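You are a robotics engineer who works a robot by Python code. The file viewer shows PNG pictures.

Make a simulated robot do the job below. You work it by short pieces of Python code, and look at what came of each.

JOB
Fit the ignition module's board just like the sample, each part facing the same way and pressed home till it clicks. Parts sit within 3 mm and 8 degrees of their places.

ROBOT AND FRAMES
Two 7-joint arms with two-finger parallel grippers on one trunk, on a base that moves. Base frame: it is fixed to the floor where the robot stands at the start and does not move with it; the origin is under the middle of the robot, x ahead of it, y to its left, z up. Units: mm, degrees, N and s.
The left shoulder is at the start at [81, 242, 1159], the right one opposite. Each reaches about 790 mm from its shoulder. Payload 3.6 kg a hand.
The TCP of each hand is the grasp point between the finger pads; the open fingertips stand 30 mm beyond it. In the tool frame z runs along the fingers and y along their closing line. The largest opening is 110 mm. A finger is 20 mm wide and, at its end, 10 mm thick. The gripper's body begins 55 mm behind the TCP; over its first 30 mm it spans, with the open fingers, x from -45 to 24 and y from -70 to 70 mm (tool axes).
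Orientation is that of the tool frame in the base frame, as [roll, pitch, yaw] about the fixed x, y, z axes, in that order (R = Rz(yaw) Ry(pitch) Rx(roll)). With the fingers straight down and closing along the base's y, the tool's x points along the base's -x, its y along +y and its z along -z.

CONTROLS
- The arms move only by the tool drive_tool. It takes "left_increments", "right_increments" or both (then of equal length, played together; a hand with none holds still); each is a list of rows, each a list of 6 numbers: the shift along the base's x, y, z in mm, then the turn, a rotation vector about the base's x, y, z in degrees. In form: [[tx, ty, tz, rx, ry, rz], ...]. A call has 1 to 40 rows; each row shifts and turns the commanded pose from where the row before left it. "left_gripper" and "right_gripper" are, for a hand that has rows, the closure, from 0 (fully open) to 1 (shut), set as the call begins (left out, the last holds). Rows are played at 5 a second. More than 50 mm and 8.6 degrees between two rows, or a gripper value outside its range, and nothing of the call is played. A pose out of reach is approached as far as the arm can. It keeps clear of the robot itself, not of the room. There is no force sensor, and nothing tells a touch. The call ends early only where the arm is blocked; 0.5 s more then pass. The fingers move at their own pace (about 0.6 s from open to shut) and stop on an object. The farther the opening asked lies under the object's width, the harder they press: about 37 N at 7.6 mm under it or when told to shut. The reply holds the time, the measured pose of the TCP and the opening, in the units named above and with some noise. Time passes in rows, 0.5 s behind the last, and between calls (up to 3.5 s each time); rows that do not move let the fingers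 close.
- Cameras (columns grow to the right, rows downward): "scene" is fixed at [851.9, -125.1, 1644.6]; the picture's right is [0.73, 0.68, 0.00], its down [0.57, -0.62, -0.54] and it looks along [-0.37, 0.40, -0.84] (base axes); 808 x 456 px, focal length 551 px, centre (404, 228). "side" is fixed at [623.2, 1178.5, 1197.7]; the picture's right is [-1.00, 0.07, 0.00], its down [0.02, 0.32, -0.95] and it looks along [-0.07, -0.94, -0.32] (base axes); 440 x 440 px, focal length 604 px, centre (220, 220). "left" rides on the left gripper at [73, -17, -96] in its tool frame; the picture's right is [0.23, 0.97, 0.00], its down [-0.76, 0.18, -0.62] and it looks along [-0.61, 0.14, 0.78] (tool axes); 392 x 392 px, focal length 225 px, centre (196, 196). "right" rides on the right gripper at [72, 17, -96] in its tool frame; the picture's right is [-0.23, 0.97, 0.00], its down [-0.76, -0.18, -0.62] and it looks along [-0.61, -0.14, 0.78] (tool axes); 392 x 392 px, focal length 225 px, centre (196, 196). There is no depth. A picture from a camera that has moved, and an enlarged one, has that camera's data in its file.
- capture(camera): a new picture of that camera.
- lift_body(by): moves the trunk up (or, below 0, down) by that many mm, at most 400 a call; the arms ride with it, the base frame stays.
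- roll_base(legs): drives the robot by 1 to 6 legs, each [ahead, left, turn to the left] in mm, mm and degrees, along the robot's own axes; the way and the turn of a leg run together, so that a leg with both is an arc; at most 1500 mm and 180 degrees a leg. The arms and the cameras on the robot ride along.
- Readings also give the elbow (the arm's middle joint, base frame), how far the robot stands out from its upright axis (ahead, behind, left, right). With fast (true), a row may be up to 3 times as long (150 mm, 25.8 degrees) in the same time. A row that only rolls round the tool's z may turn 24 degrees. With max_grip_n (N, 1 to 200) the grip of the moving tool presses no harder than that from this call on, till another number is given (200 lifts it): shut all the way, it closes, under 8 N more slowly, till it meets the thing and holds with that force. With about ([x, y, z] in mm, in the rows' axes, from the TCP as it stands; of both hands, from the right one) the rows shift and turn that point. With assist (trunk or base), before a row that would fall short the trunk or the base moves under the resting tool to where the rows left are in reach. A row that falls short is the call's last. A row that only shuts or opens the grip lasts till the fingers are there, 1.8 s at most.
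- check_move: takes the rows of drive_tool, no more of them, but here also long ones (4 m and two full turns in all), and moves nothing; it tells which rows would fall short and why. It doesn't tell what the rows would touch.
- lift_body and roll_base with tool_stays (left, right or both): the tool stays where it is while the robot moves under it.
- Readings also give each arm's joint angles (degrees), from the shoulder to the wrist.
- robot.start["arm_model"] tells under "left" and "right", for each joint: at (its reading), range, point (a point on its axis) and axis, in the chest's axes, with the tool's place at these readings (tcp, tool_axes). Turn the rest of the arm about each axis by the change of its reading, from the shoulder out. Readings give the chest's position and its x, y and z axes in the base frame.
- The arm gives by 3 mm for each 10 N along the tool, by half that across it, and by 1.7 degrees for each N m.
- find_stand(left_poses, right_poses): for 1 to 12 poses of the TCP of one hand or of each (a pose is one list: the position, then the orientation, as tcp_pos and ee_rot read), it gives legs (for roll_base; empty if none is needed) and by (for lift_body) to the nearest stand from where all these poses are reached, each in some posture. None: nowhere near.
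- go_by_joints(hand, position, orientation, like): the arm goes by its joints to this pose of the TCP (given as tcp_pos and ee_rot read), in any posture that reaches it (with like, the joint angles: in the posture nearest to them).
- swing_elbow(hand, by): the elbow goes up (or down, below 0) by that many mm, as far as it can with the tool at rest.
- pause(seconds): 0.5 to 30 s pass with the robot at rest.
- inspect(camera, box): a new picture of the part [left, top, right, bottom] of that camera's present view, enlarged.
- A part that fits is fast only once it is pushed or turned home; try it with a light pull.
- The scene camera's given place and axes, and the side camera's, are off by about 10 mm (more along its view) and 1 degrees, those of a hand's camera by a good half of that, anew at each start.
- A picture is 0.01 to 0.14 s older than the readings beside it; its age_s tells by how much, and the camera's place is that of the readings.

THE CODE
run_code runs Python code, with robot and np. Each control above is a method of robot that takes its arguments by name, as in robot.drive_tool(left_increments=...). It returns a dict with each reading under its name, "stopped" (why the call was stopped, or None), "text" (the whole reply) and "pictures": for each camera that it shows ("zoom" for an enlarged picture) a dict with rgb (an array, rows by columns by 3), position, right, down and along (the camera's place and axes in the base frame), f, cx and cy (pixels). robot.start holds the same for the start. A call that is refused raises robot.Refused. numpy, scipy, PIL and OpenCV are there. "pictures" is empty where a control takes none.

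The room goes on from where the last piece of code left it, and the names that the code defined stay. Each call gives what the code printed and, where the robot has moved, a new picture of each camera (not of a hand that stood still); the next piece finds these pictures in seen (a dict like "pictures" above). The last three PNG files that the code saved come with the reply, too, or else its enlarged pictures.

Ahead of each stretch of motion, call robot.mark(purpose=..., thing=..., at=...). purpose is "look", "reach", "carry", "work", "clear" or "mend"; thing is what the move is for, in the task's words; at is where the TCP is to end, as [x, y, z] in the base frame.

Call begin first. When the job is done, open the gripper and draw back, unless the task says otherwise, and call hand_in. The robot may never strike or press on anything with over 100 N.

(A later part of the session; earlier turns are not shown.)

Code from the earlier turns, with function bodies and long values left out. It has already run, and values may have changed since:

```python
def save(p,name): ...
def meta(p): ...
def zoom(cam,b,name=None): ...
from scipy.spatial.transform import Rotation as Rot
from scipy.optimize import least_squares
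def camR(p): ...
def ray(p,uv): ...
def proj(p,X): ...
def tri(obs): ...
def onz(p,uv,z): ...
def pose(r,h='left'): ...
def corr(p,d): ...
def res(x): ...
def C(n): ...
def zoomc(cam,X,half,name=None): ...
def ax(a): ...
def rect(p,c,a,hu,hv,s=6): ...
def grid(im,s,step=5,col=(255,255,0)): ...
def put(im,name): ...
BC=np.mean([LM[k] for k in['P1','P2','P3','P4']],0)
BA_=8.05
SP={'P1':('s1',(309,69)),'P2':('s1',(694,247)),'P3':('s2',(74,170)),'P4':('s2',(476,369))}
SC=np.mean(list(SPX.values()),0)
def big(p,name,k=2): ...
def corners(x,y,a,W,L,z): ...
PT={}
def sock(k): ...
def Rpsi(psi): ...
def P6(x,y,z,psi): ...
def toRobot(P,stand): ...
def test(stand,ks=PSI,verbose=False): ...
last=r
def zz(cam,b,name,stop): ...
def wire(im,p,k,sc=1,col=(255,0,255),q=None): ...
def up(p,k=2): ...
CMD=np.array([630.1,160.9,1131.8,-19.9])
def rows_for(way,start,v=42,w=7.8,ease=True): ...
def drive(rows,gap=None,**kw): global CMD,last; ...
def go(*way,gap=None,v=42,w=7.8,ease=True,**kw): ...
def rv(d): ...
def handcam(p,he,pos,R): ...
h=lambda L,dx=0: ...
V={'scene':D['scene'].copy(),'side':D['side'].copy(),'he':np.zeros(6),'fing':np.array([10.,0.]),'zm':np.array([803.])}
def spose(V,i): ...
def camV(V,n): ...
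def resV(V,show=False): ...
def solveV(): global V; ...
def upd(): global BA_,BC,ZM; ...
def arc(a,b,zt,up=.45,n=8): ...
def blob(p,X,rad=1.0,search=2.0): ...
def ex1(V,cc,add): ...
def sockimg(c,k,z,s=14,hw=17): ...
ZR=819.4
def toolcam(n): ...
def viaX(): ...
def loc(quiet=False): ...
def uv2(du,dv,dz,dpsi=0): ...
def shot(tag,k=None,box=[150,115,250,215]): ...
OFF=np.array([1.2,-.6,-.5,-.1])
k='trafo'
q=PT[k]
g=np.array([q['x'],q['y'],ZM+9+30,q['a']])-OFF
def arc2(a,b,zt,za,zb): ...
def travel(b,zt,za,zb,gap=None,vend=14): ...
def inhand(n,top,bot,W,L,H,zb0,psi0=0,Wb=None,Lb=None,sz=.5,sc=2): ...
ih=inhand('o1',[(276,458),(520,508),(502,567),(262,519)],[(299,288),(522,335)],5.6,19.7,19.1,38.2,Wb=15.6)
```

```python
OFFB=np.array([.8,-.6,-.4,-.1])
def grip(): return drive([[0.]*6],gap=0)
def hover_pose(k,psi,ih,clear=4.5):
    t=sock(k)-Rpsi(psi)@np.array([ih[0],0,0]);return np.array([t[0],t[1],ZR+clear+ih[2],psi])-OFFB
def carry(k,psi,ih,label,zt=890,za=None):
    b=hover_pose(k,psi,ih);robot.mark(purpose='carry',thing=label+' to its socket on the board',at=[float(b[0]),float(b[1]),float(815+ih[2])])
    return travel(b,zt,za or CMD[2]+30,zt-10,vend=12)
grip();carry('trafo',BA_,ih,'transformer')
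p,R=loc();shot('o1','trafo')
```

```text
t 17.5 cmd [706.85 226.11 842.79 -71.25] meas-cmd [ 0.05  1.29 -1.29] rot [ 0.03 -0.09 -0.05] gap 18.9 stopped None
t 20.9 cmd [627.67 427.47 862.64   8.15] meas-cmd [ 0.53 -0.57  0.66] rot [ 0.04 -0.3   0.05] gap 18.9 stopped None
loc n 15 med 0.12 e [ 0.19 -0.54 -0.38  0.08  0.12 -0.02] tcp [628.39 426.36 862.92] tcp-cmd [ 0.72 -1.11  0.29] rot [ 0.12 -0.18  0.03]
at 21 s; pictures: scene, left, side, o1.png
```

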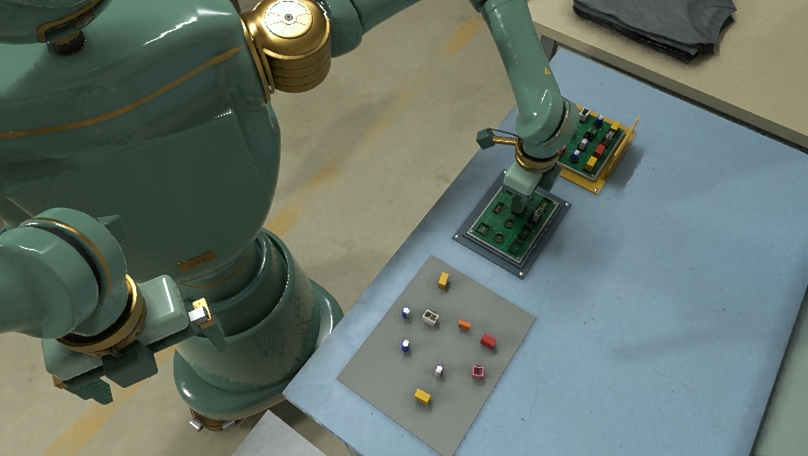

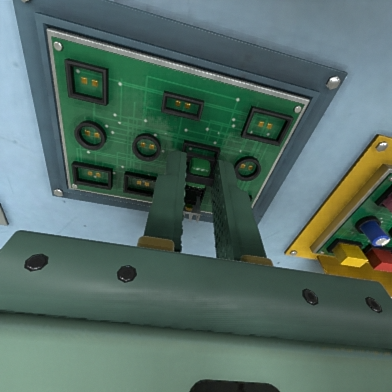

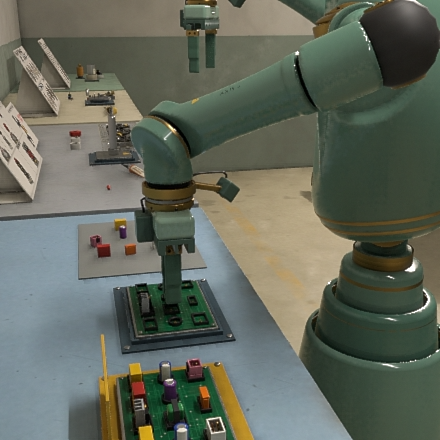

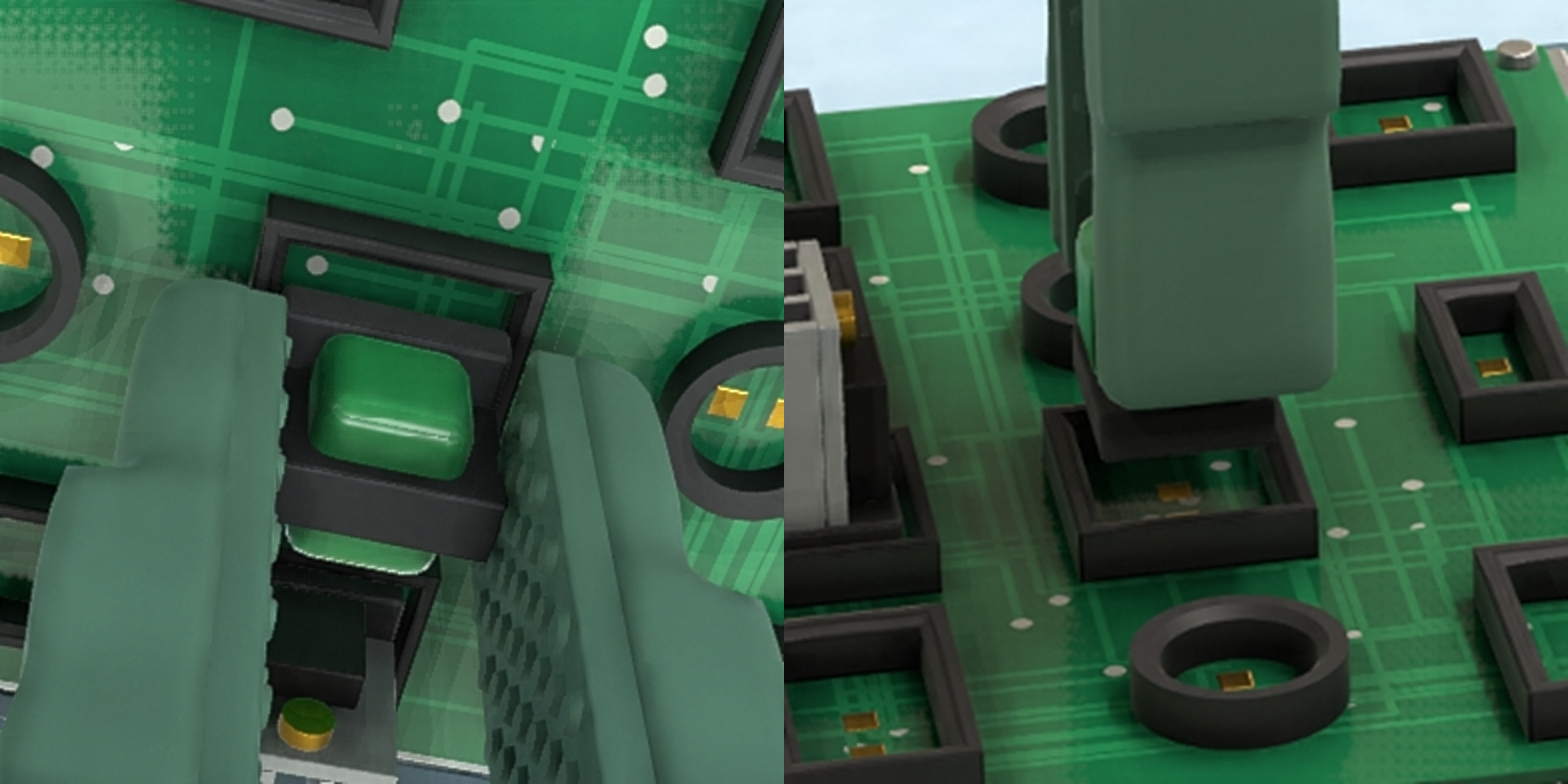

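```python
ZS=815.0
def offs(k,ih,p,R):
    eu,ev=ax(BA_);B=p+R@ih[:3];e=sock(k)-B
    dy=Rot.from_matrix(R@Rpsi(CMD[3]).T).as_rotvec(degrees=True)[2]
    ya=(CMD[3]+dy-ih[3]-BA_+45)%90-45
    print('to go: u %.2f v %.2f  bottom z %.2f  yaw err %.2f'%(e@eu,e@ev,B[2],ya));return e@eu,e@ev,B[2],ya
def seat(k,ih,p,R,label,press=6.0):
    du,dv,zb,ya=offs(k,ih,p,R);assert max(abs(du),abs(dv))<2.5 and abs(ya)<6
    at=[float(x) for x in (p+uv2(du,dv,ZS-zb)[:3])]
    robot.mark(purpose='carry',thing=label+' into its socket',at=at)
    a=CMD+uv2(du,dv,-max(0,zb-ZR-2.5),-ya);zc=CMD[2]+ZS-zb;b=a.copy();b[2]=zc-.8
    drive(rows_for([a],CMD,6,7.8,False)+rows_for([b],a,4.5,7.8,False))
    p1,R1=loc();zb1=(p1+R1@ih[:3])[2];print('bottom',zb1)
    if zb1>ZS+1.0: print('NOT DOWN');return False
    robot.mark(purpose='work',thing=label+': press home',at=at)
    go(np.r_[CMD[:2],zc-press,CMD[3]],v=3,ease=False);p2,R2=loc()
    robot.mark(purpose='work',thing=label+': light pull',at=at)
    go(np.r_[CMD[:2],zc+2.0+(p2[2]-at[2]),CMD[3]],v=5,ease=False);p3,R3=loc()
    print('rise under pull %.2f'%(p3[2]-p2[2]));return p3[2]-p2[2]<.4
ih=inhand('o1',[(505,505),(489,562)],[(288,284),(510,330)],5.6,19.7,19.1,38.3,Wb=15.6)
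ok=seat('trafo',ih,p,R,'transformer');print(ok);shot('o1','trafo')
```

```text
in hand x,y,zbottom,yaw [-1.38 -0.1  38.62  0.26] res [ 1.65  0.3  -0.3  -0.39 -1.51 -0.64  0.06  0.87  0.64]
to go: u -0.03 v 0.52  bottom z 824.31  yaw err -0.13
t 21.7 cmd [627.57 427.98 852.53   8.28] meas-cmd [ 0.03 -1.08  0.17] rot [ 0.04 -0.3  -0.08] gap 18.9 stopped None
loc n 15 med 0.13 e [ 0.46 -0.01  0.77  0.06  0.12  0.  ] tcp [628.06 426.89 853.47] tcp-cmd [ 0.49 -1.09  0.94] rot [ 0.1  -0.18 -0.08]
bottom 814.8486706436436
t 22.3 cmd [627.57 427.98 847.33   8.28] meas-cmd [ 0.03 -1.08  5.37] rot [-0.06 -0.31 -0.08] gap 18.9 stopped None
loc n 15 med 0.15 e [ 0.45  0.04  0.74  0.1   0.12 -0.02] tcp [628.05 426.94 853.44] tcp-cmd [ 0.48 -1.05  6.11] rot [ 0.04 -0.19 -0.11]
t 23.0 cmd [627.57 427.98 855.15   8.28] meas-cmd [ 0.03 -0.68 -2.45] rot [-0.06 -0.31 -0.18] gap 18.9 stopped None
loc n 15 med 0.16 e [ 0.48 -0.32  0.75  0.06  0.15  0.04] tcp [628.08 426.98 853.45] tcp-cmd [ 0.51 -1.   -1.71] rot [ 0.   -0.16 -0.14]
rise under pull 0.01
True
at 23 s; pictures: scene, left, side, o1.png
```

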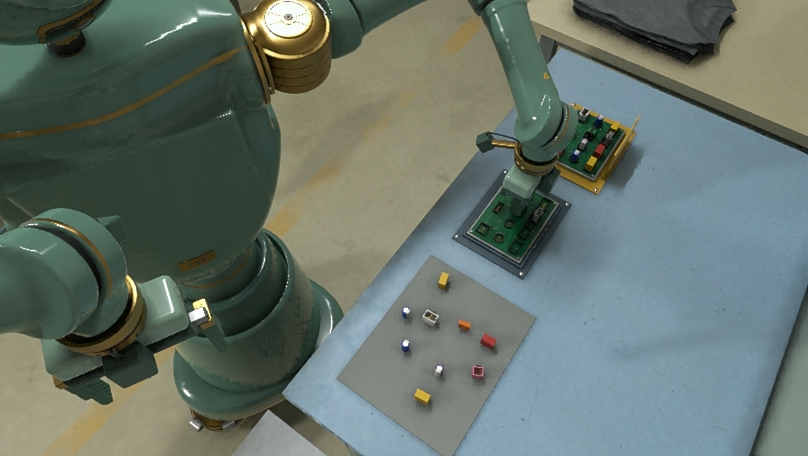

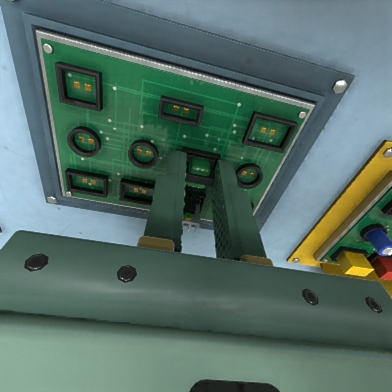

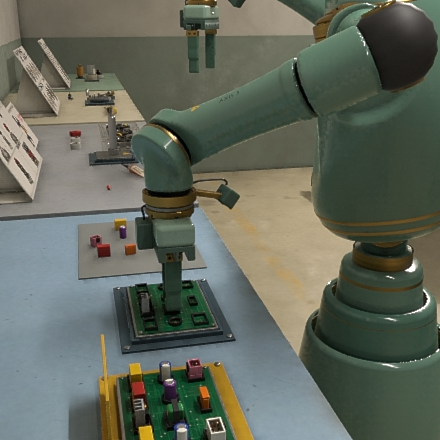

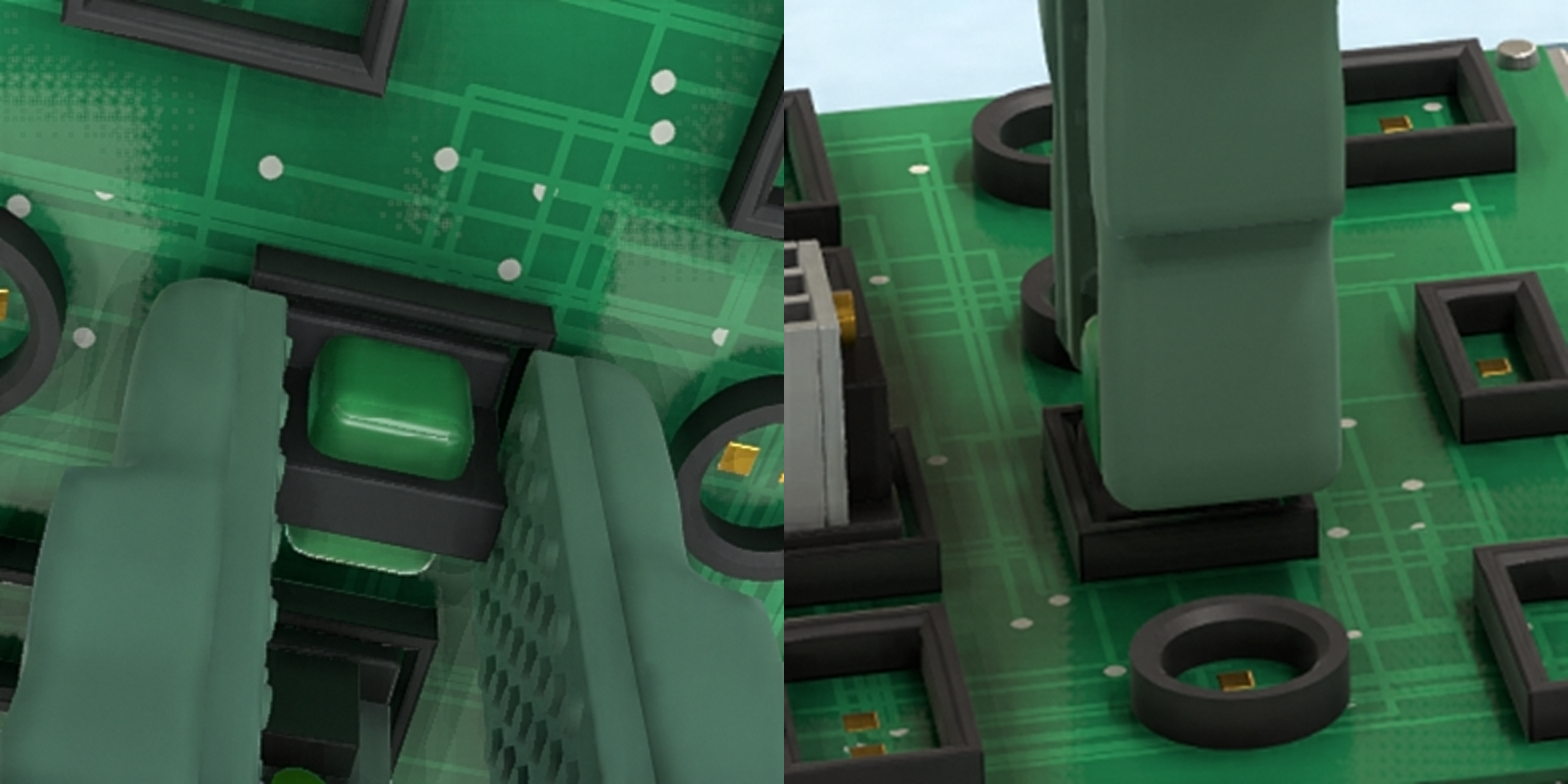

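```python
OFFM=np.array([.4,.6,-1.0,-.1])
def release(label,gap):
    p0=np.array(last['left_tcp_pos']);robot.mark(purpose='clear',thing=label,at=[float(p0[0]),float(p0[1]),880.])
    drive([[0.]*6],gap=gap);return loc()
def reach(k,psi,label,gap,hgt=8.8,zt=890):
    q=PT[k];g=np.array([q['x'],q['y'],ZM+hgt+30,psi])
    robot.mark(purpose='reach',thing=label+' on the mat',at=[float(x) for x in g[:3]])
    return travel(g-OFFM,zt,878,868,gap=gap)
release('transformer',33)
reach('white',PT['white']['a'],'white connector',33,8.5)
shot('o1')
```

```text
t 23.5 cmd [627.57 427.98 855.15   8.28] meas-cmd [ 0.63 -0.48 -0.55] rot [-0.07 -0.21 -0.18] gap 32.4 stopped None
loc n 15 med 0.15 e [ 0.11 -0.17  0.51  0.04  0.08  0.05] tcp [628.31 427.33 855.11] tcp-cmd [ 0.74 -0.65 -0.05] rot [-0.03 -0.13 -0.13]
t 27.1 cmd [650.01 158.55 842.79 -78.36] meas-cmd [ 1.39  0.35 -1.19] rot [0.2  0.04 0.26] gap 32.4 stopped None
at 27 s; pictures: scene, left, side, o1.png
```

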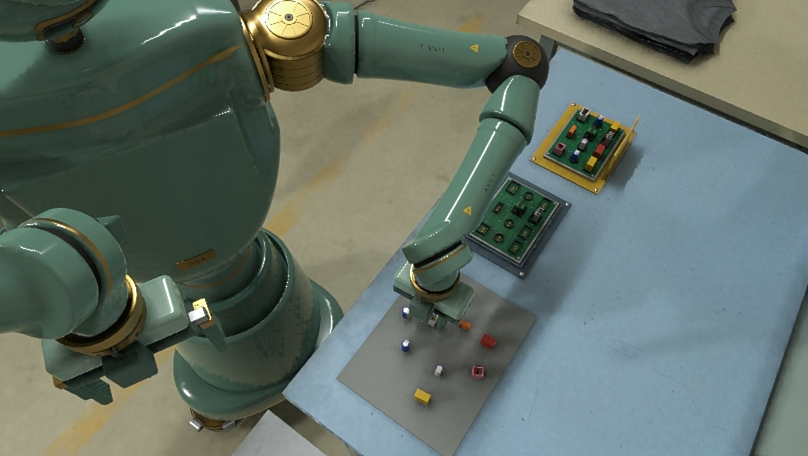

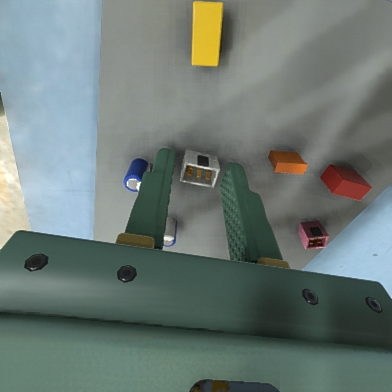

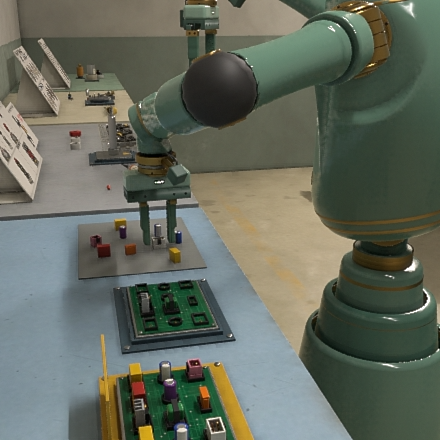

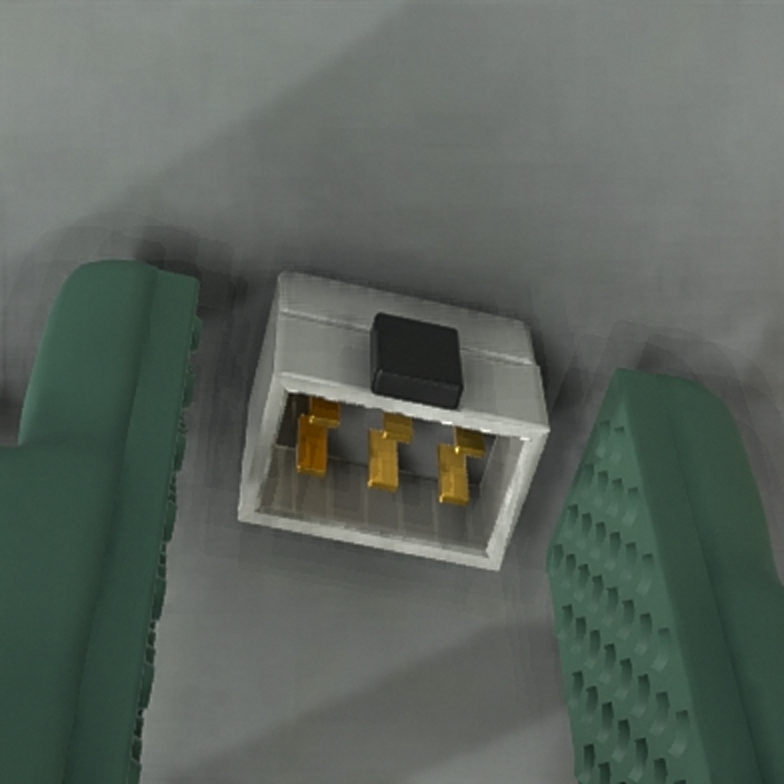

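```python
ih=inhand('o1',[(274,374),(550,429),(499,570),(238,520)],[(280,269),(527,321)],13.9,21.8,17.3,pose(last)[0][2]-ZM+.3)
grip();carry('white',BA_,ih,'white connector')
p,R=loc();shot('o1','white')
```

```text
in hand x,y,zbottom,yaw [ 0.7   0.36 38.75 -0.23] res [-0.74  0.03 -1.07  0.31 -0.23 -0.2   0.25  0.22  0.11 -0.37  1.86  0.03  0.28]
t 27.7 cmd [650.01 158.55 842.79 -78.36] meas-cmd [-0.51 -0.05  0.11] rot [0.18 0.14 0.26] gap 20.4 stopped None
t 31.5 cmd [592.11 459.52 863.05   8.15] meas-cmd [-1.21  0.78 -0.05] rot [ 0.11 -0.08 -0.15] gap 20.4 stopped None
loc n 13 med 0.14 e [ 0.36 -1.91 -0.74 -0.01  0.02  0.04] tcp [591.26 458.39 862.26] tcp-cmd [-0.85 -1.13 -0.8 ] rot [ 0.1  -0.07 -0.12]
at 32 s; pictures: scene, left, side, o1.png
```

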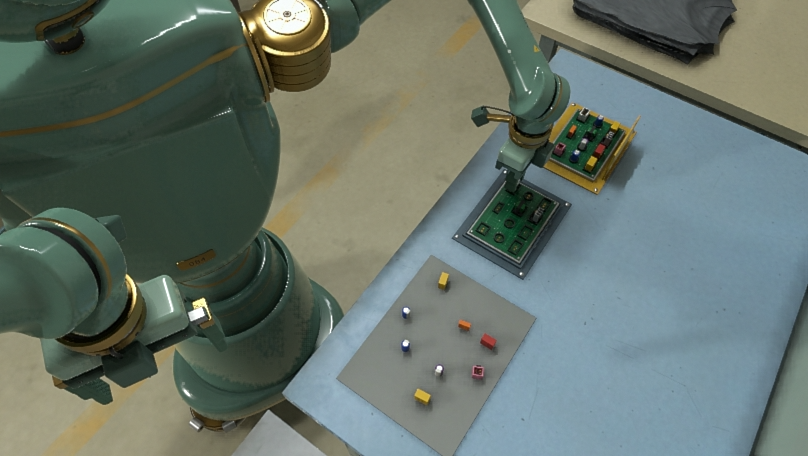

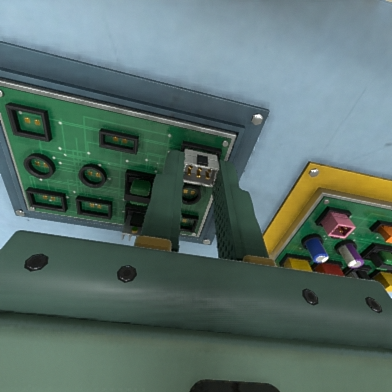

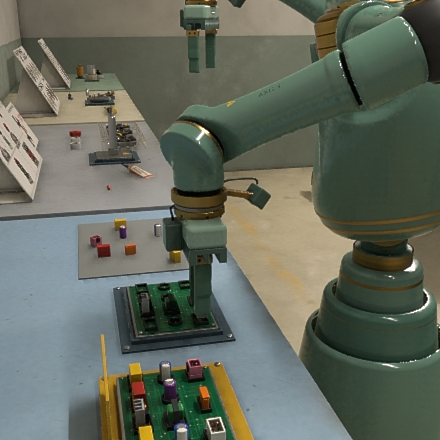

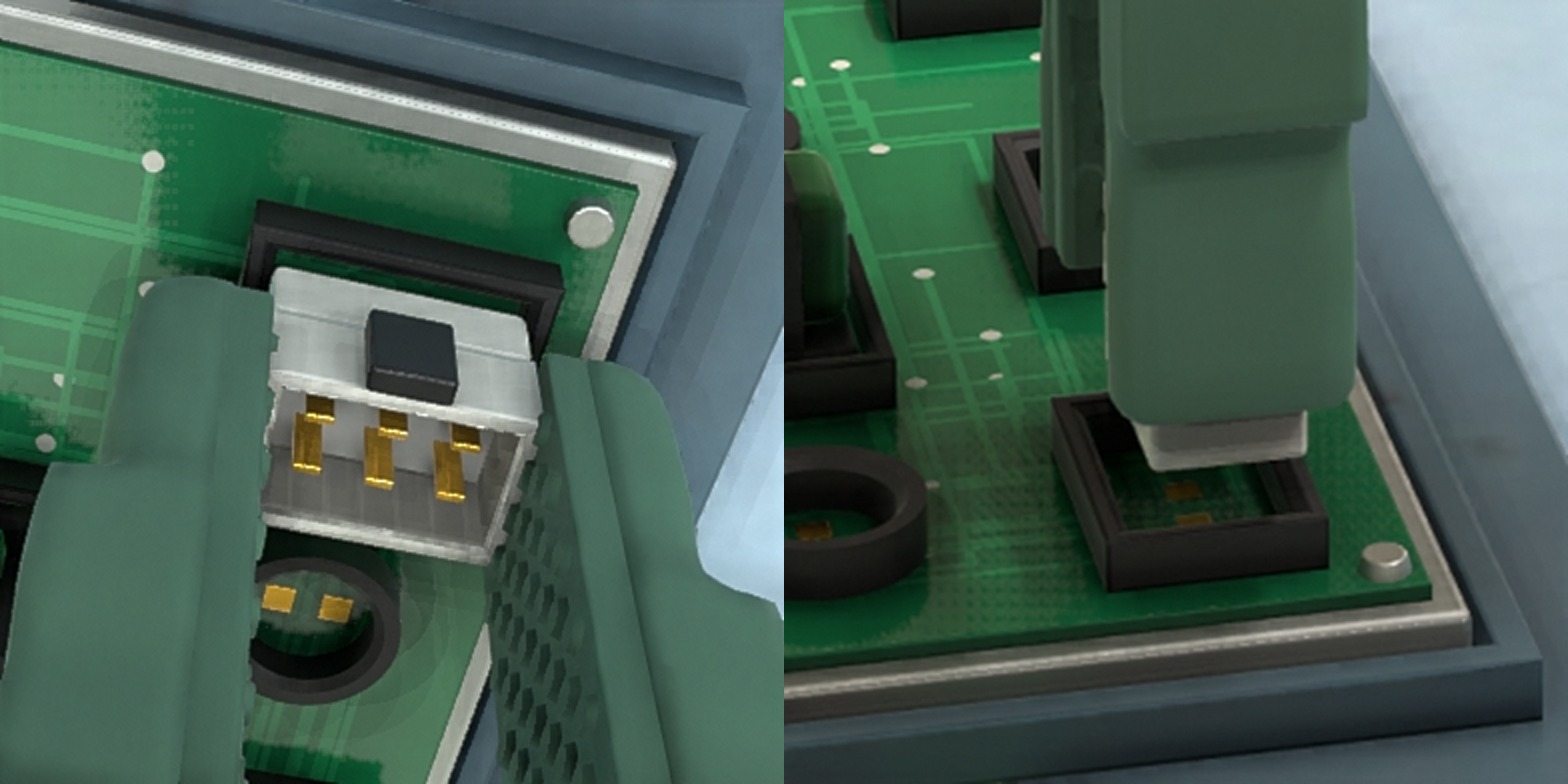

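```python
sh=lambda L,d:[(a+d[0],b+d[1]) for a,b in L]
ih=inhand('o1',sh([(274,374),(550,429),(499,570),(238,520)],(-5,-4)),[(275,265),(523,317)],13.9,21.8,17.3,38.9)
ok=seat('white',ih,p,R,'white connector');print(ok);shot('o1','white')
```

```text
in hand x,y,zbottom,yaw [ 0.85 -0.07 38.97 -0.23] res [-0.79 -0.11 -1.09  0.24 -0.11 -0.16  0.33  0.2   0.28 -0.3   1.57  0.15  0.15]
to go: u 1.80 v 0.30  bottom z 823.28  yaw err 0.21
t 32.6 cmd [593.85 460.07 853.97   7.94] meas-cmd [-1.25 -0.47 -0.97] rot [ 0.13 -0.18  0.06] gap 20.4 stopped None
loc n 11 med 0.12 e [ 0.06 -0.27  1.29  0.02  0.05  0.  ] tcp [592.66 459.33 854.29] tcp-cmd [-1.19 -0.75  0.32] rot [ 0.15 -0.14  0.06]
bottom 815.3134761063593
t 33.3 cmd [593.85 460.07 848.77   7.94] meas-cmd [-1.55 -0.47  5.03] rot [0.2  0.03 0.06] gap 20.4 stopped None
loc n 11 med 0.18 e [ 0.65 -0.4  -0.44  0.03  0.01  0.04] tcp [592.95 459.2  853.36] tcp-cmd [-0.9  -0.88  4.58] rot [0.23 0.04 0.1 ]
t 34.0 cmd [593.85 460.07 856.16   7.94] meas-cmd [-0.65 -0.67 -1.76] rot [0.27 0.24 0.06] gap 20.4 stopped None
loc n 12 med 0.27 e [-0.23 -0.02 -0.88 -0.3  -0.11  0.03] tcp [592.97 459.38 853.52] tcp-cmd [-0.89 -0.7  -2.63] rot [-0.03  0.13  0.09]
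rise under pull 0.16
True
at 34 s; pictures: scene, left, side, o1.png
```

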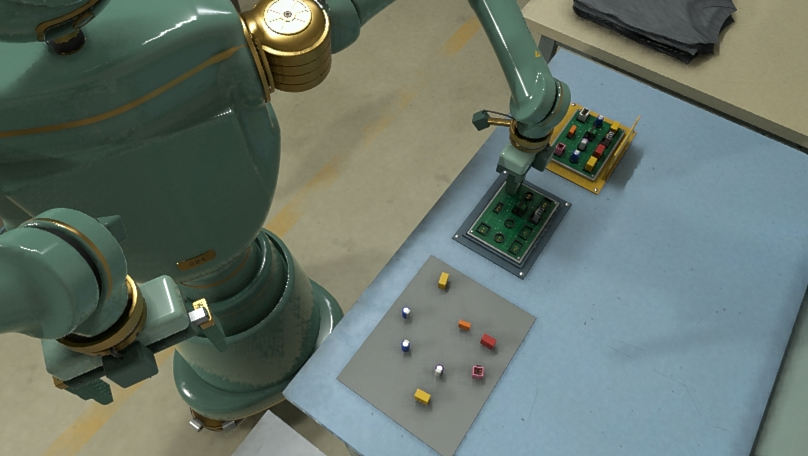

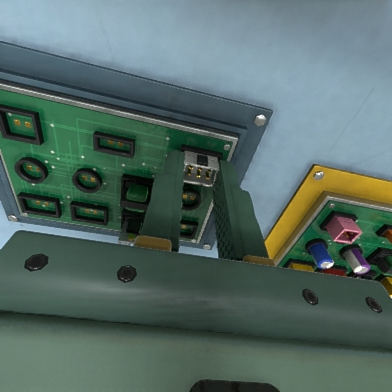

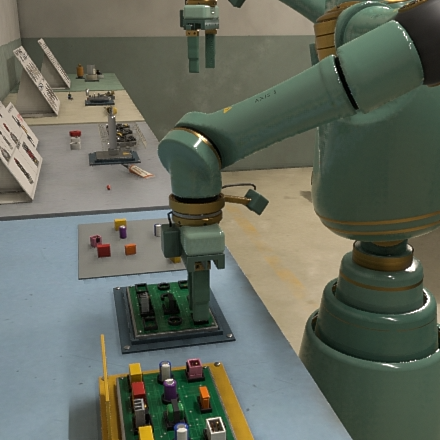

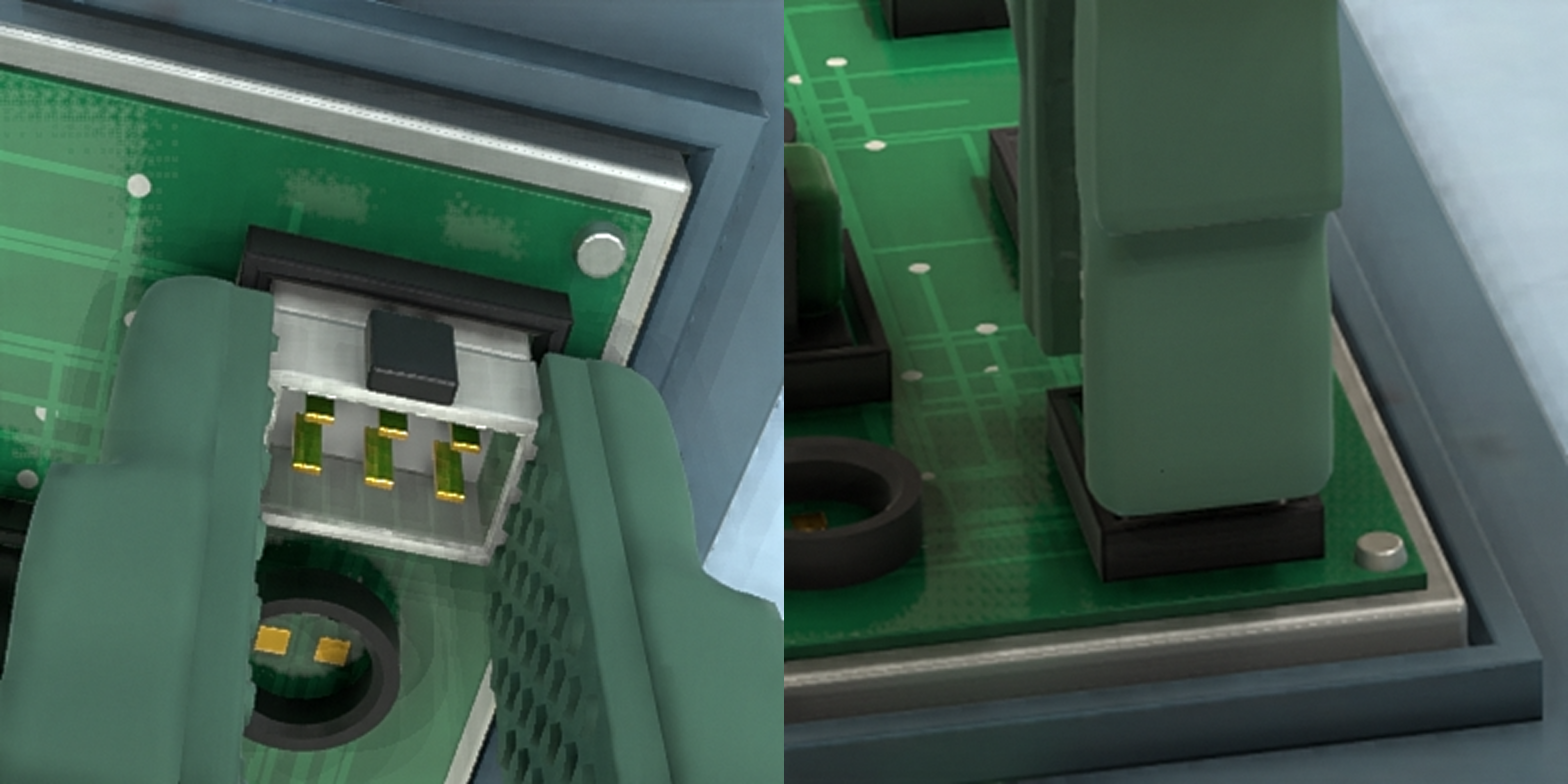

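```python
def chk(*way):
    w=[CMD]+[np.array(x,float) for x in way];rows=[[float(v) for v in[*(q-p)[:3],0,0,(q-p)[3]]] for p,q in zip(w[:-1],w[1:])]
    t=robot.check_move(left_increments=rows)['text'];print(t);return 'every row' in t
q=PT['pink'];s_=sock('pink');ps_=q['a']-180
if chk(CMD+[0,0,30,0],[q['x'],q['y'],880,ps_],[q['x'],q['y'],842,ps_],[q['x'],q['y'],880,ps_],[s_[0],s_[1],885,BA_-180],[s_[0],s_[1],846,BA_-180]):
    release('white connector',32)
    reach('pink',ps_,'pink connector',28,8.5)
    shot('o1')
    a=zoomc('side',sock('trafo')+[0,0,8],42);b=zoomc('side',sock('trafo')+(SC-BC)*[1,1,0]+[0,-20,8],42)
    put(np.hstack([up(a),up(b)]),'o2')
```

```text
every row is in reach
t 34.7 cmd [593.85 460.07 856.16   7.94] meas-cmd [-1.15  0.63 -0.26] rot [-0.09 -0.11  0.06] gap 31.6 stopped None
loc n 11 med 0.16 e [-0.13 -1.9   0.2  -0.01 -0.03  0.  ] tcp [592.57 458.8  856.1 ] tcp-cmd [-1.28 -1.28 -0.05] rot [-0.09 -0.14  0.06]
t 37.7 cmd [763.02 140.49 842.79 -55.18] meas-cmd [-1.32  0.21 -2.29] rot [ 0.   -0.   -0.02] gap 27.8 stopped None
at 38 s; pictures: scene, left, side, o1.png, o2.png
```

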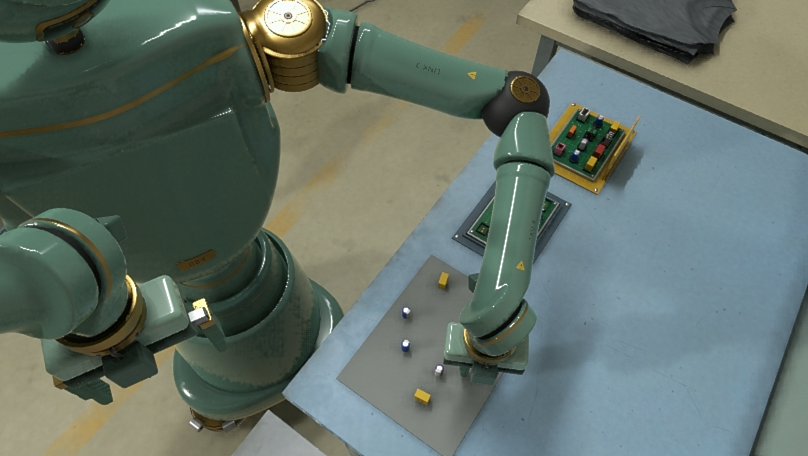

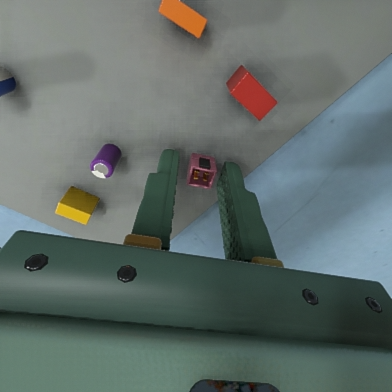

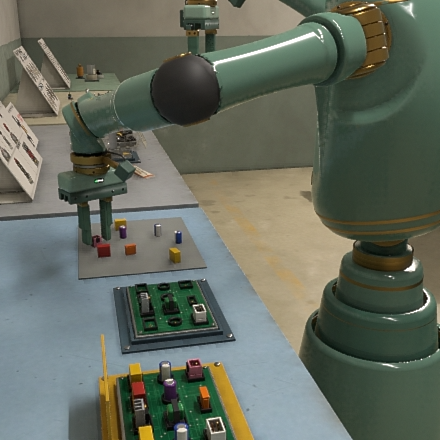

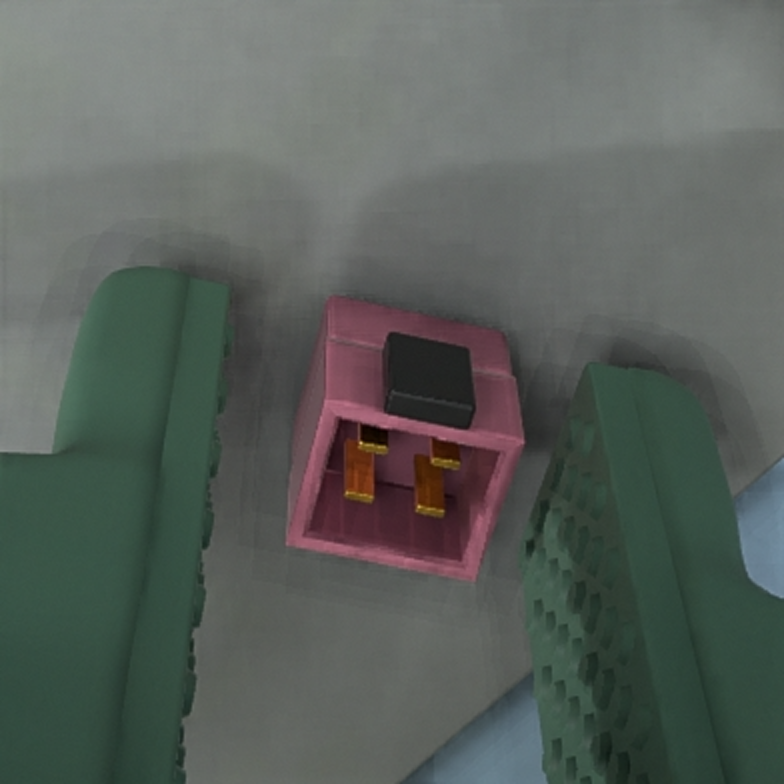

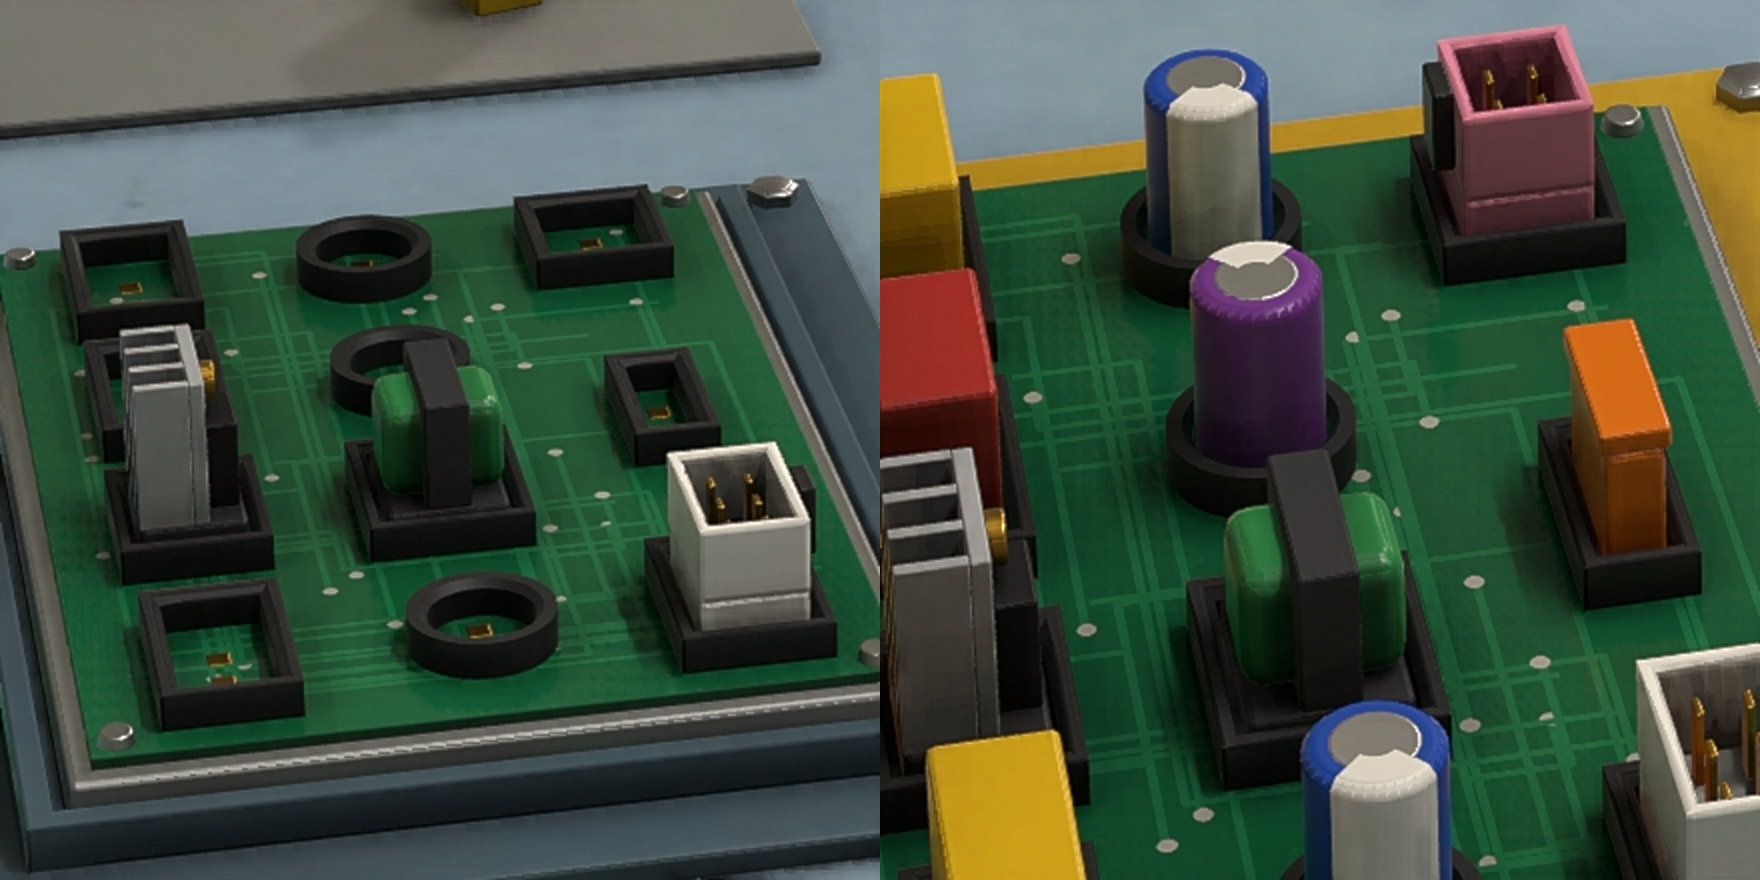

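```python
def onv(c,uv,X,dv):
    eu,ev=ax(BA_);o,d=ray(c,uv);t=(dv-(o-X)@ev)/(d@ev);Y=o+t*d;return np.array([(Y-X)@eu,Y[2]])
dS=np.mean([onz(camV(V,n),uv,BC[2]-.2) for n,uv in SP.values()],0)-BC;print(dS)
for k,c,off,x0,top,dv,rim,dr in[('sink',a,0,0,[(133,387),(203,383)],8.9,[(120,546),(271,533)],11.7),('trafo',a,0,0,[(424,404),(469,402)],9.85,[(370,525),(534,508)],12.7),('white',a,0,0,[(697,528),(809,517)],10.9,[(683,634),(833,621)],13.7),
  ('trafo',b,dS,880,[(1298,579),(1359,573)],9.85,[(1224,742)],12.7),('sink',b,dS,880,[(892,573),(990,565)],8.9,[(1087,755)],11.7),('pink',b,dS,880,[(1464,116),(1593,104)],7.85,[(1444,242),(1624,225)],10.7)]:
    f=lambda L,d:[onv(c,((u-x0)/2,v/2),sock(k)+off,d) for u,v in L]
    print(k,'sample' if x0 else 'board',f(top,dv),f(rim,dr))
ih=inhand('o1',[(324,400),(524,441),(474,582),(286,545)],[(329,295),(505,332)],13.8,15.8,17.3,pose(last)[0][2]-ZM+.3)
```

```text
[ -3.78 241.57  -0.2 ]
sink board [array([  7.17, 840.16]), array([ -1.74, 839.73])] [array([ 10.03, 819.3 ]), array([ -9.34, 818.88])]
trafo board [array([  2.85, 834.08]), array([ -2.99, 833.71])] [array([ 10.73, 819.06]), array([-10.66, 819.01])]
white board [array([  6.88, 832.07]), array([ -7.34, 831.94])] [array([  9.38, 819.06]), array([ -9.71, 818.56])]
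trafo sample [array([  2.96, 834.13]), array([ -2.77, 833.85])] [array([ 10.73, 819.49])]
sink sample [array([  7.41, 840.22]), array([ -1.53, 839.62])] [array([ -9.37, 819.48])]
pink sample [array([  6.76, 832.76]), array([ -7.04, 832.25])] [array([  9.64, 819.67]), array([ -9.66, 818.89])]
in hand x,y,zbottom,yaw [-0.13  1.51 37.7   0.13] res [-0.07  0.67 -0.48  0.7   0.15 -0.5   0.02 -0.18 -1.08 -0.87  1.53  0.15  0.37]
at 38 s; pictures: none, as the robot has not moved
```

```python
OFFB=np.array([0.,-.8,-.4,-.1])
grip();carry('pink',BA_-180,ih,'pink connector',zt=884)
p,R=loc();shot('o1','pink');print(last['left_joint angles'],last['left_elbow'])
```

```text
t 38.2 cmd [763.02 140.49 842.79 -55.18] meas-cmd [-0.82  0.11 -1.89] rot [ 0.   -0.   -0.02] gap 14.4 stopped None
t 42.6 cmd [ 607.78  350.57  862.   -171.85] meas-cmd [ 0.12 -0.07 -0.1 ] rot [-0.1  -0.01  0.25] gap 14.8 stopped None
loc n 16 med 0.22 e [-1.25 -0.99  0.04  0.   -0.05  0.04] tcp [606.65 349.51 861.94] tcp-cmd [-1.13 -1.06 -0.06] rot [-0.1  -0.07  0.29]
[79.7, 103.4, -96.5, 126.3, 100.0, -78.5, -104.3] [400.8, 514.5, 1174.0]
at 43 s; pictures: scene, left, side, o1.png
```

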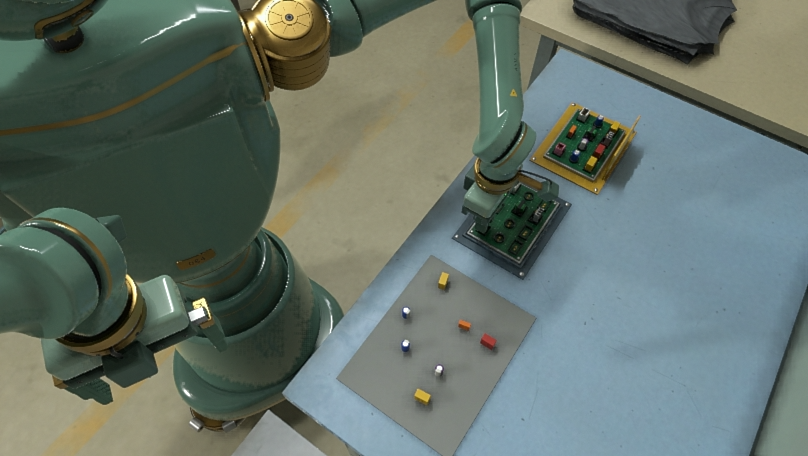

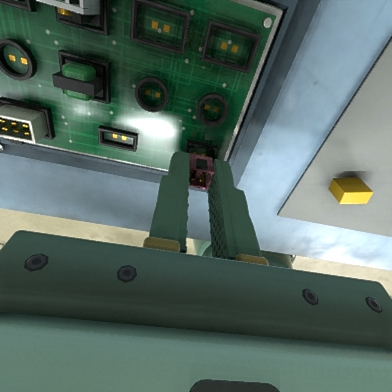

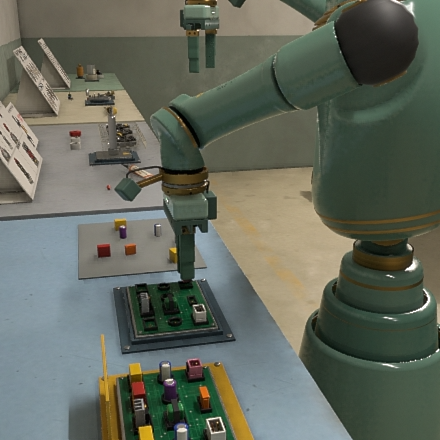

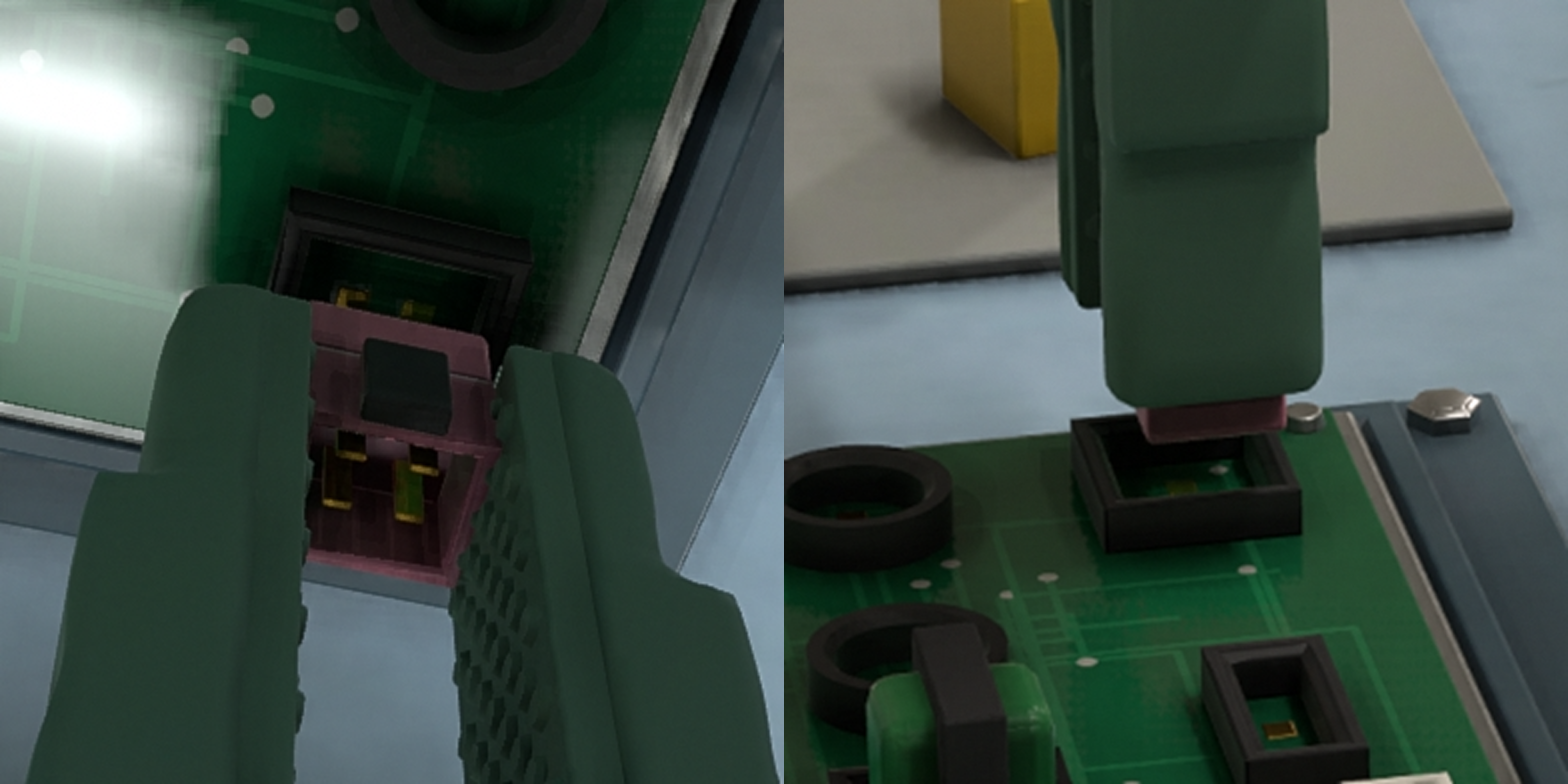

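```python
ZS=814.8
ih=inhand('o1',sh([(324,400),(524,441),(474,582),(286,545)],(-22,7)),[(310,301),(486,338)],13.8,15.8,17.3,37.8)
cs=C('o1s');print('side part',[onv(cs,((u-784)*440/784,v*440/784),sock('pink'),7.9) for u,v in[(1150,444),(1286,432)]],'rim',[onv(cs,((u-784)*440/784,v*440/784),sock('pink'),10.7) for u,v in[(1106,507),(1301,491)]])
offs('pink',ih,p,R)
```

```text
in hand x,y,zbottom,yaw [-1.14  0.   37.71  0.41] res [ 0.11  0.56 -0.54  0.89  0.4  -0.81  0.47 -0.77 -1.41 -0.65  0.99  0.67 -0.19]
side part [array([  4.44, 823.82]), array([ -9.14, 823.71])] rim [array([  9.38, 818.83]), array([-10.04, 818.51])]
to go: u 2.13 v 0.18  bottom z 824.23  yaw err -0.02
at 43 s; pictures: none, as the robot has not moved
```

```python
ok=seat('pink',ih,p,R,'pink connector');print(ok);shot('o1','pink')
```

```text
to go: u 2.13 v 0.18  bottom z 824.23  yaw err -0.02
t 43.5 cmd [ 609.86  351.04  851.76 -171.82] meas-cmd [-0.06 -0.64  0.34] rot [-0.1  -0.01  0.22] gap 14.8 stopped None
loc n 16 med 0.23 e [-0.91 -0.66  0.28  0.05  0.01 -0.  ] tcp [608.89 349.74 852.38] tcp-cmd [-0.97 -1.3   0.61] rot [-0.05 -0.01  0.22]
bottom 814.6700964905234
t 44.1 cmd [ 609.86  351.04  846.56 -171.82] meas-cmd [-0.26 -0.84  5.14] rot [-0.1  -0.01  0.22] gap 14.8 stopped None
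loc n 16 med 0.15 e [-0.95 -0.59  0.3   0.05 -0.05 -0.  ] tcp [608.65 349.61 852.  ] tcp-cmd [-1.21 -1.43  5.44] rot [-0.05 -0.06  0.22]
t 44.8 cmd [ 609.86  351.04  854.06 -171.82] meas-cmd [ 0.44 -0.64 -1.66] rot [-0.13  0.18  0.12] gap 14.8 stopped None
loc n 16 med 0.19 e [-1.7  -0.76 -0.34  0.05 -0.33  0.11] tcp [608.6  349.64 852.06] tcp-cmd [-1.26 -1.41 -2.  ] rot [-0.07 -0.15  0.24]
rise under pull 0.05
True
at 45 s; pictures: scene, left, side, o1.png
```

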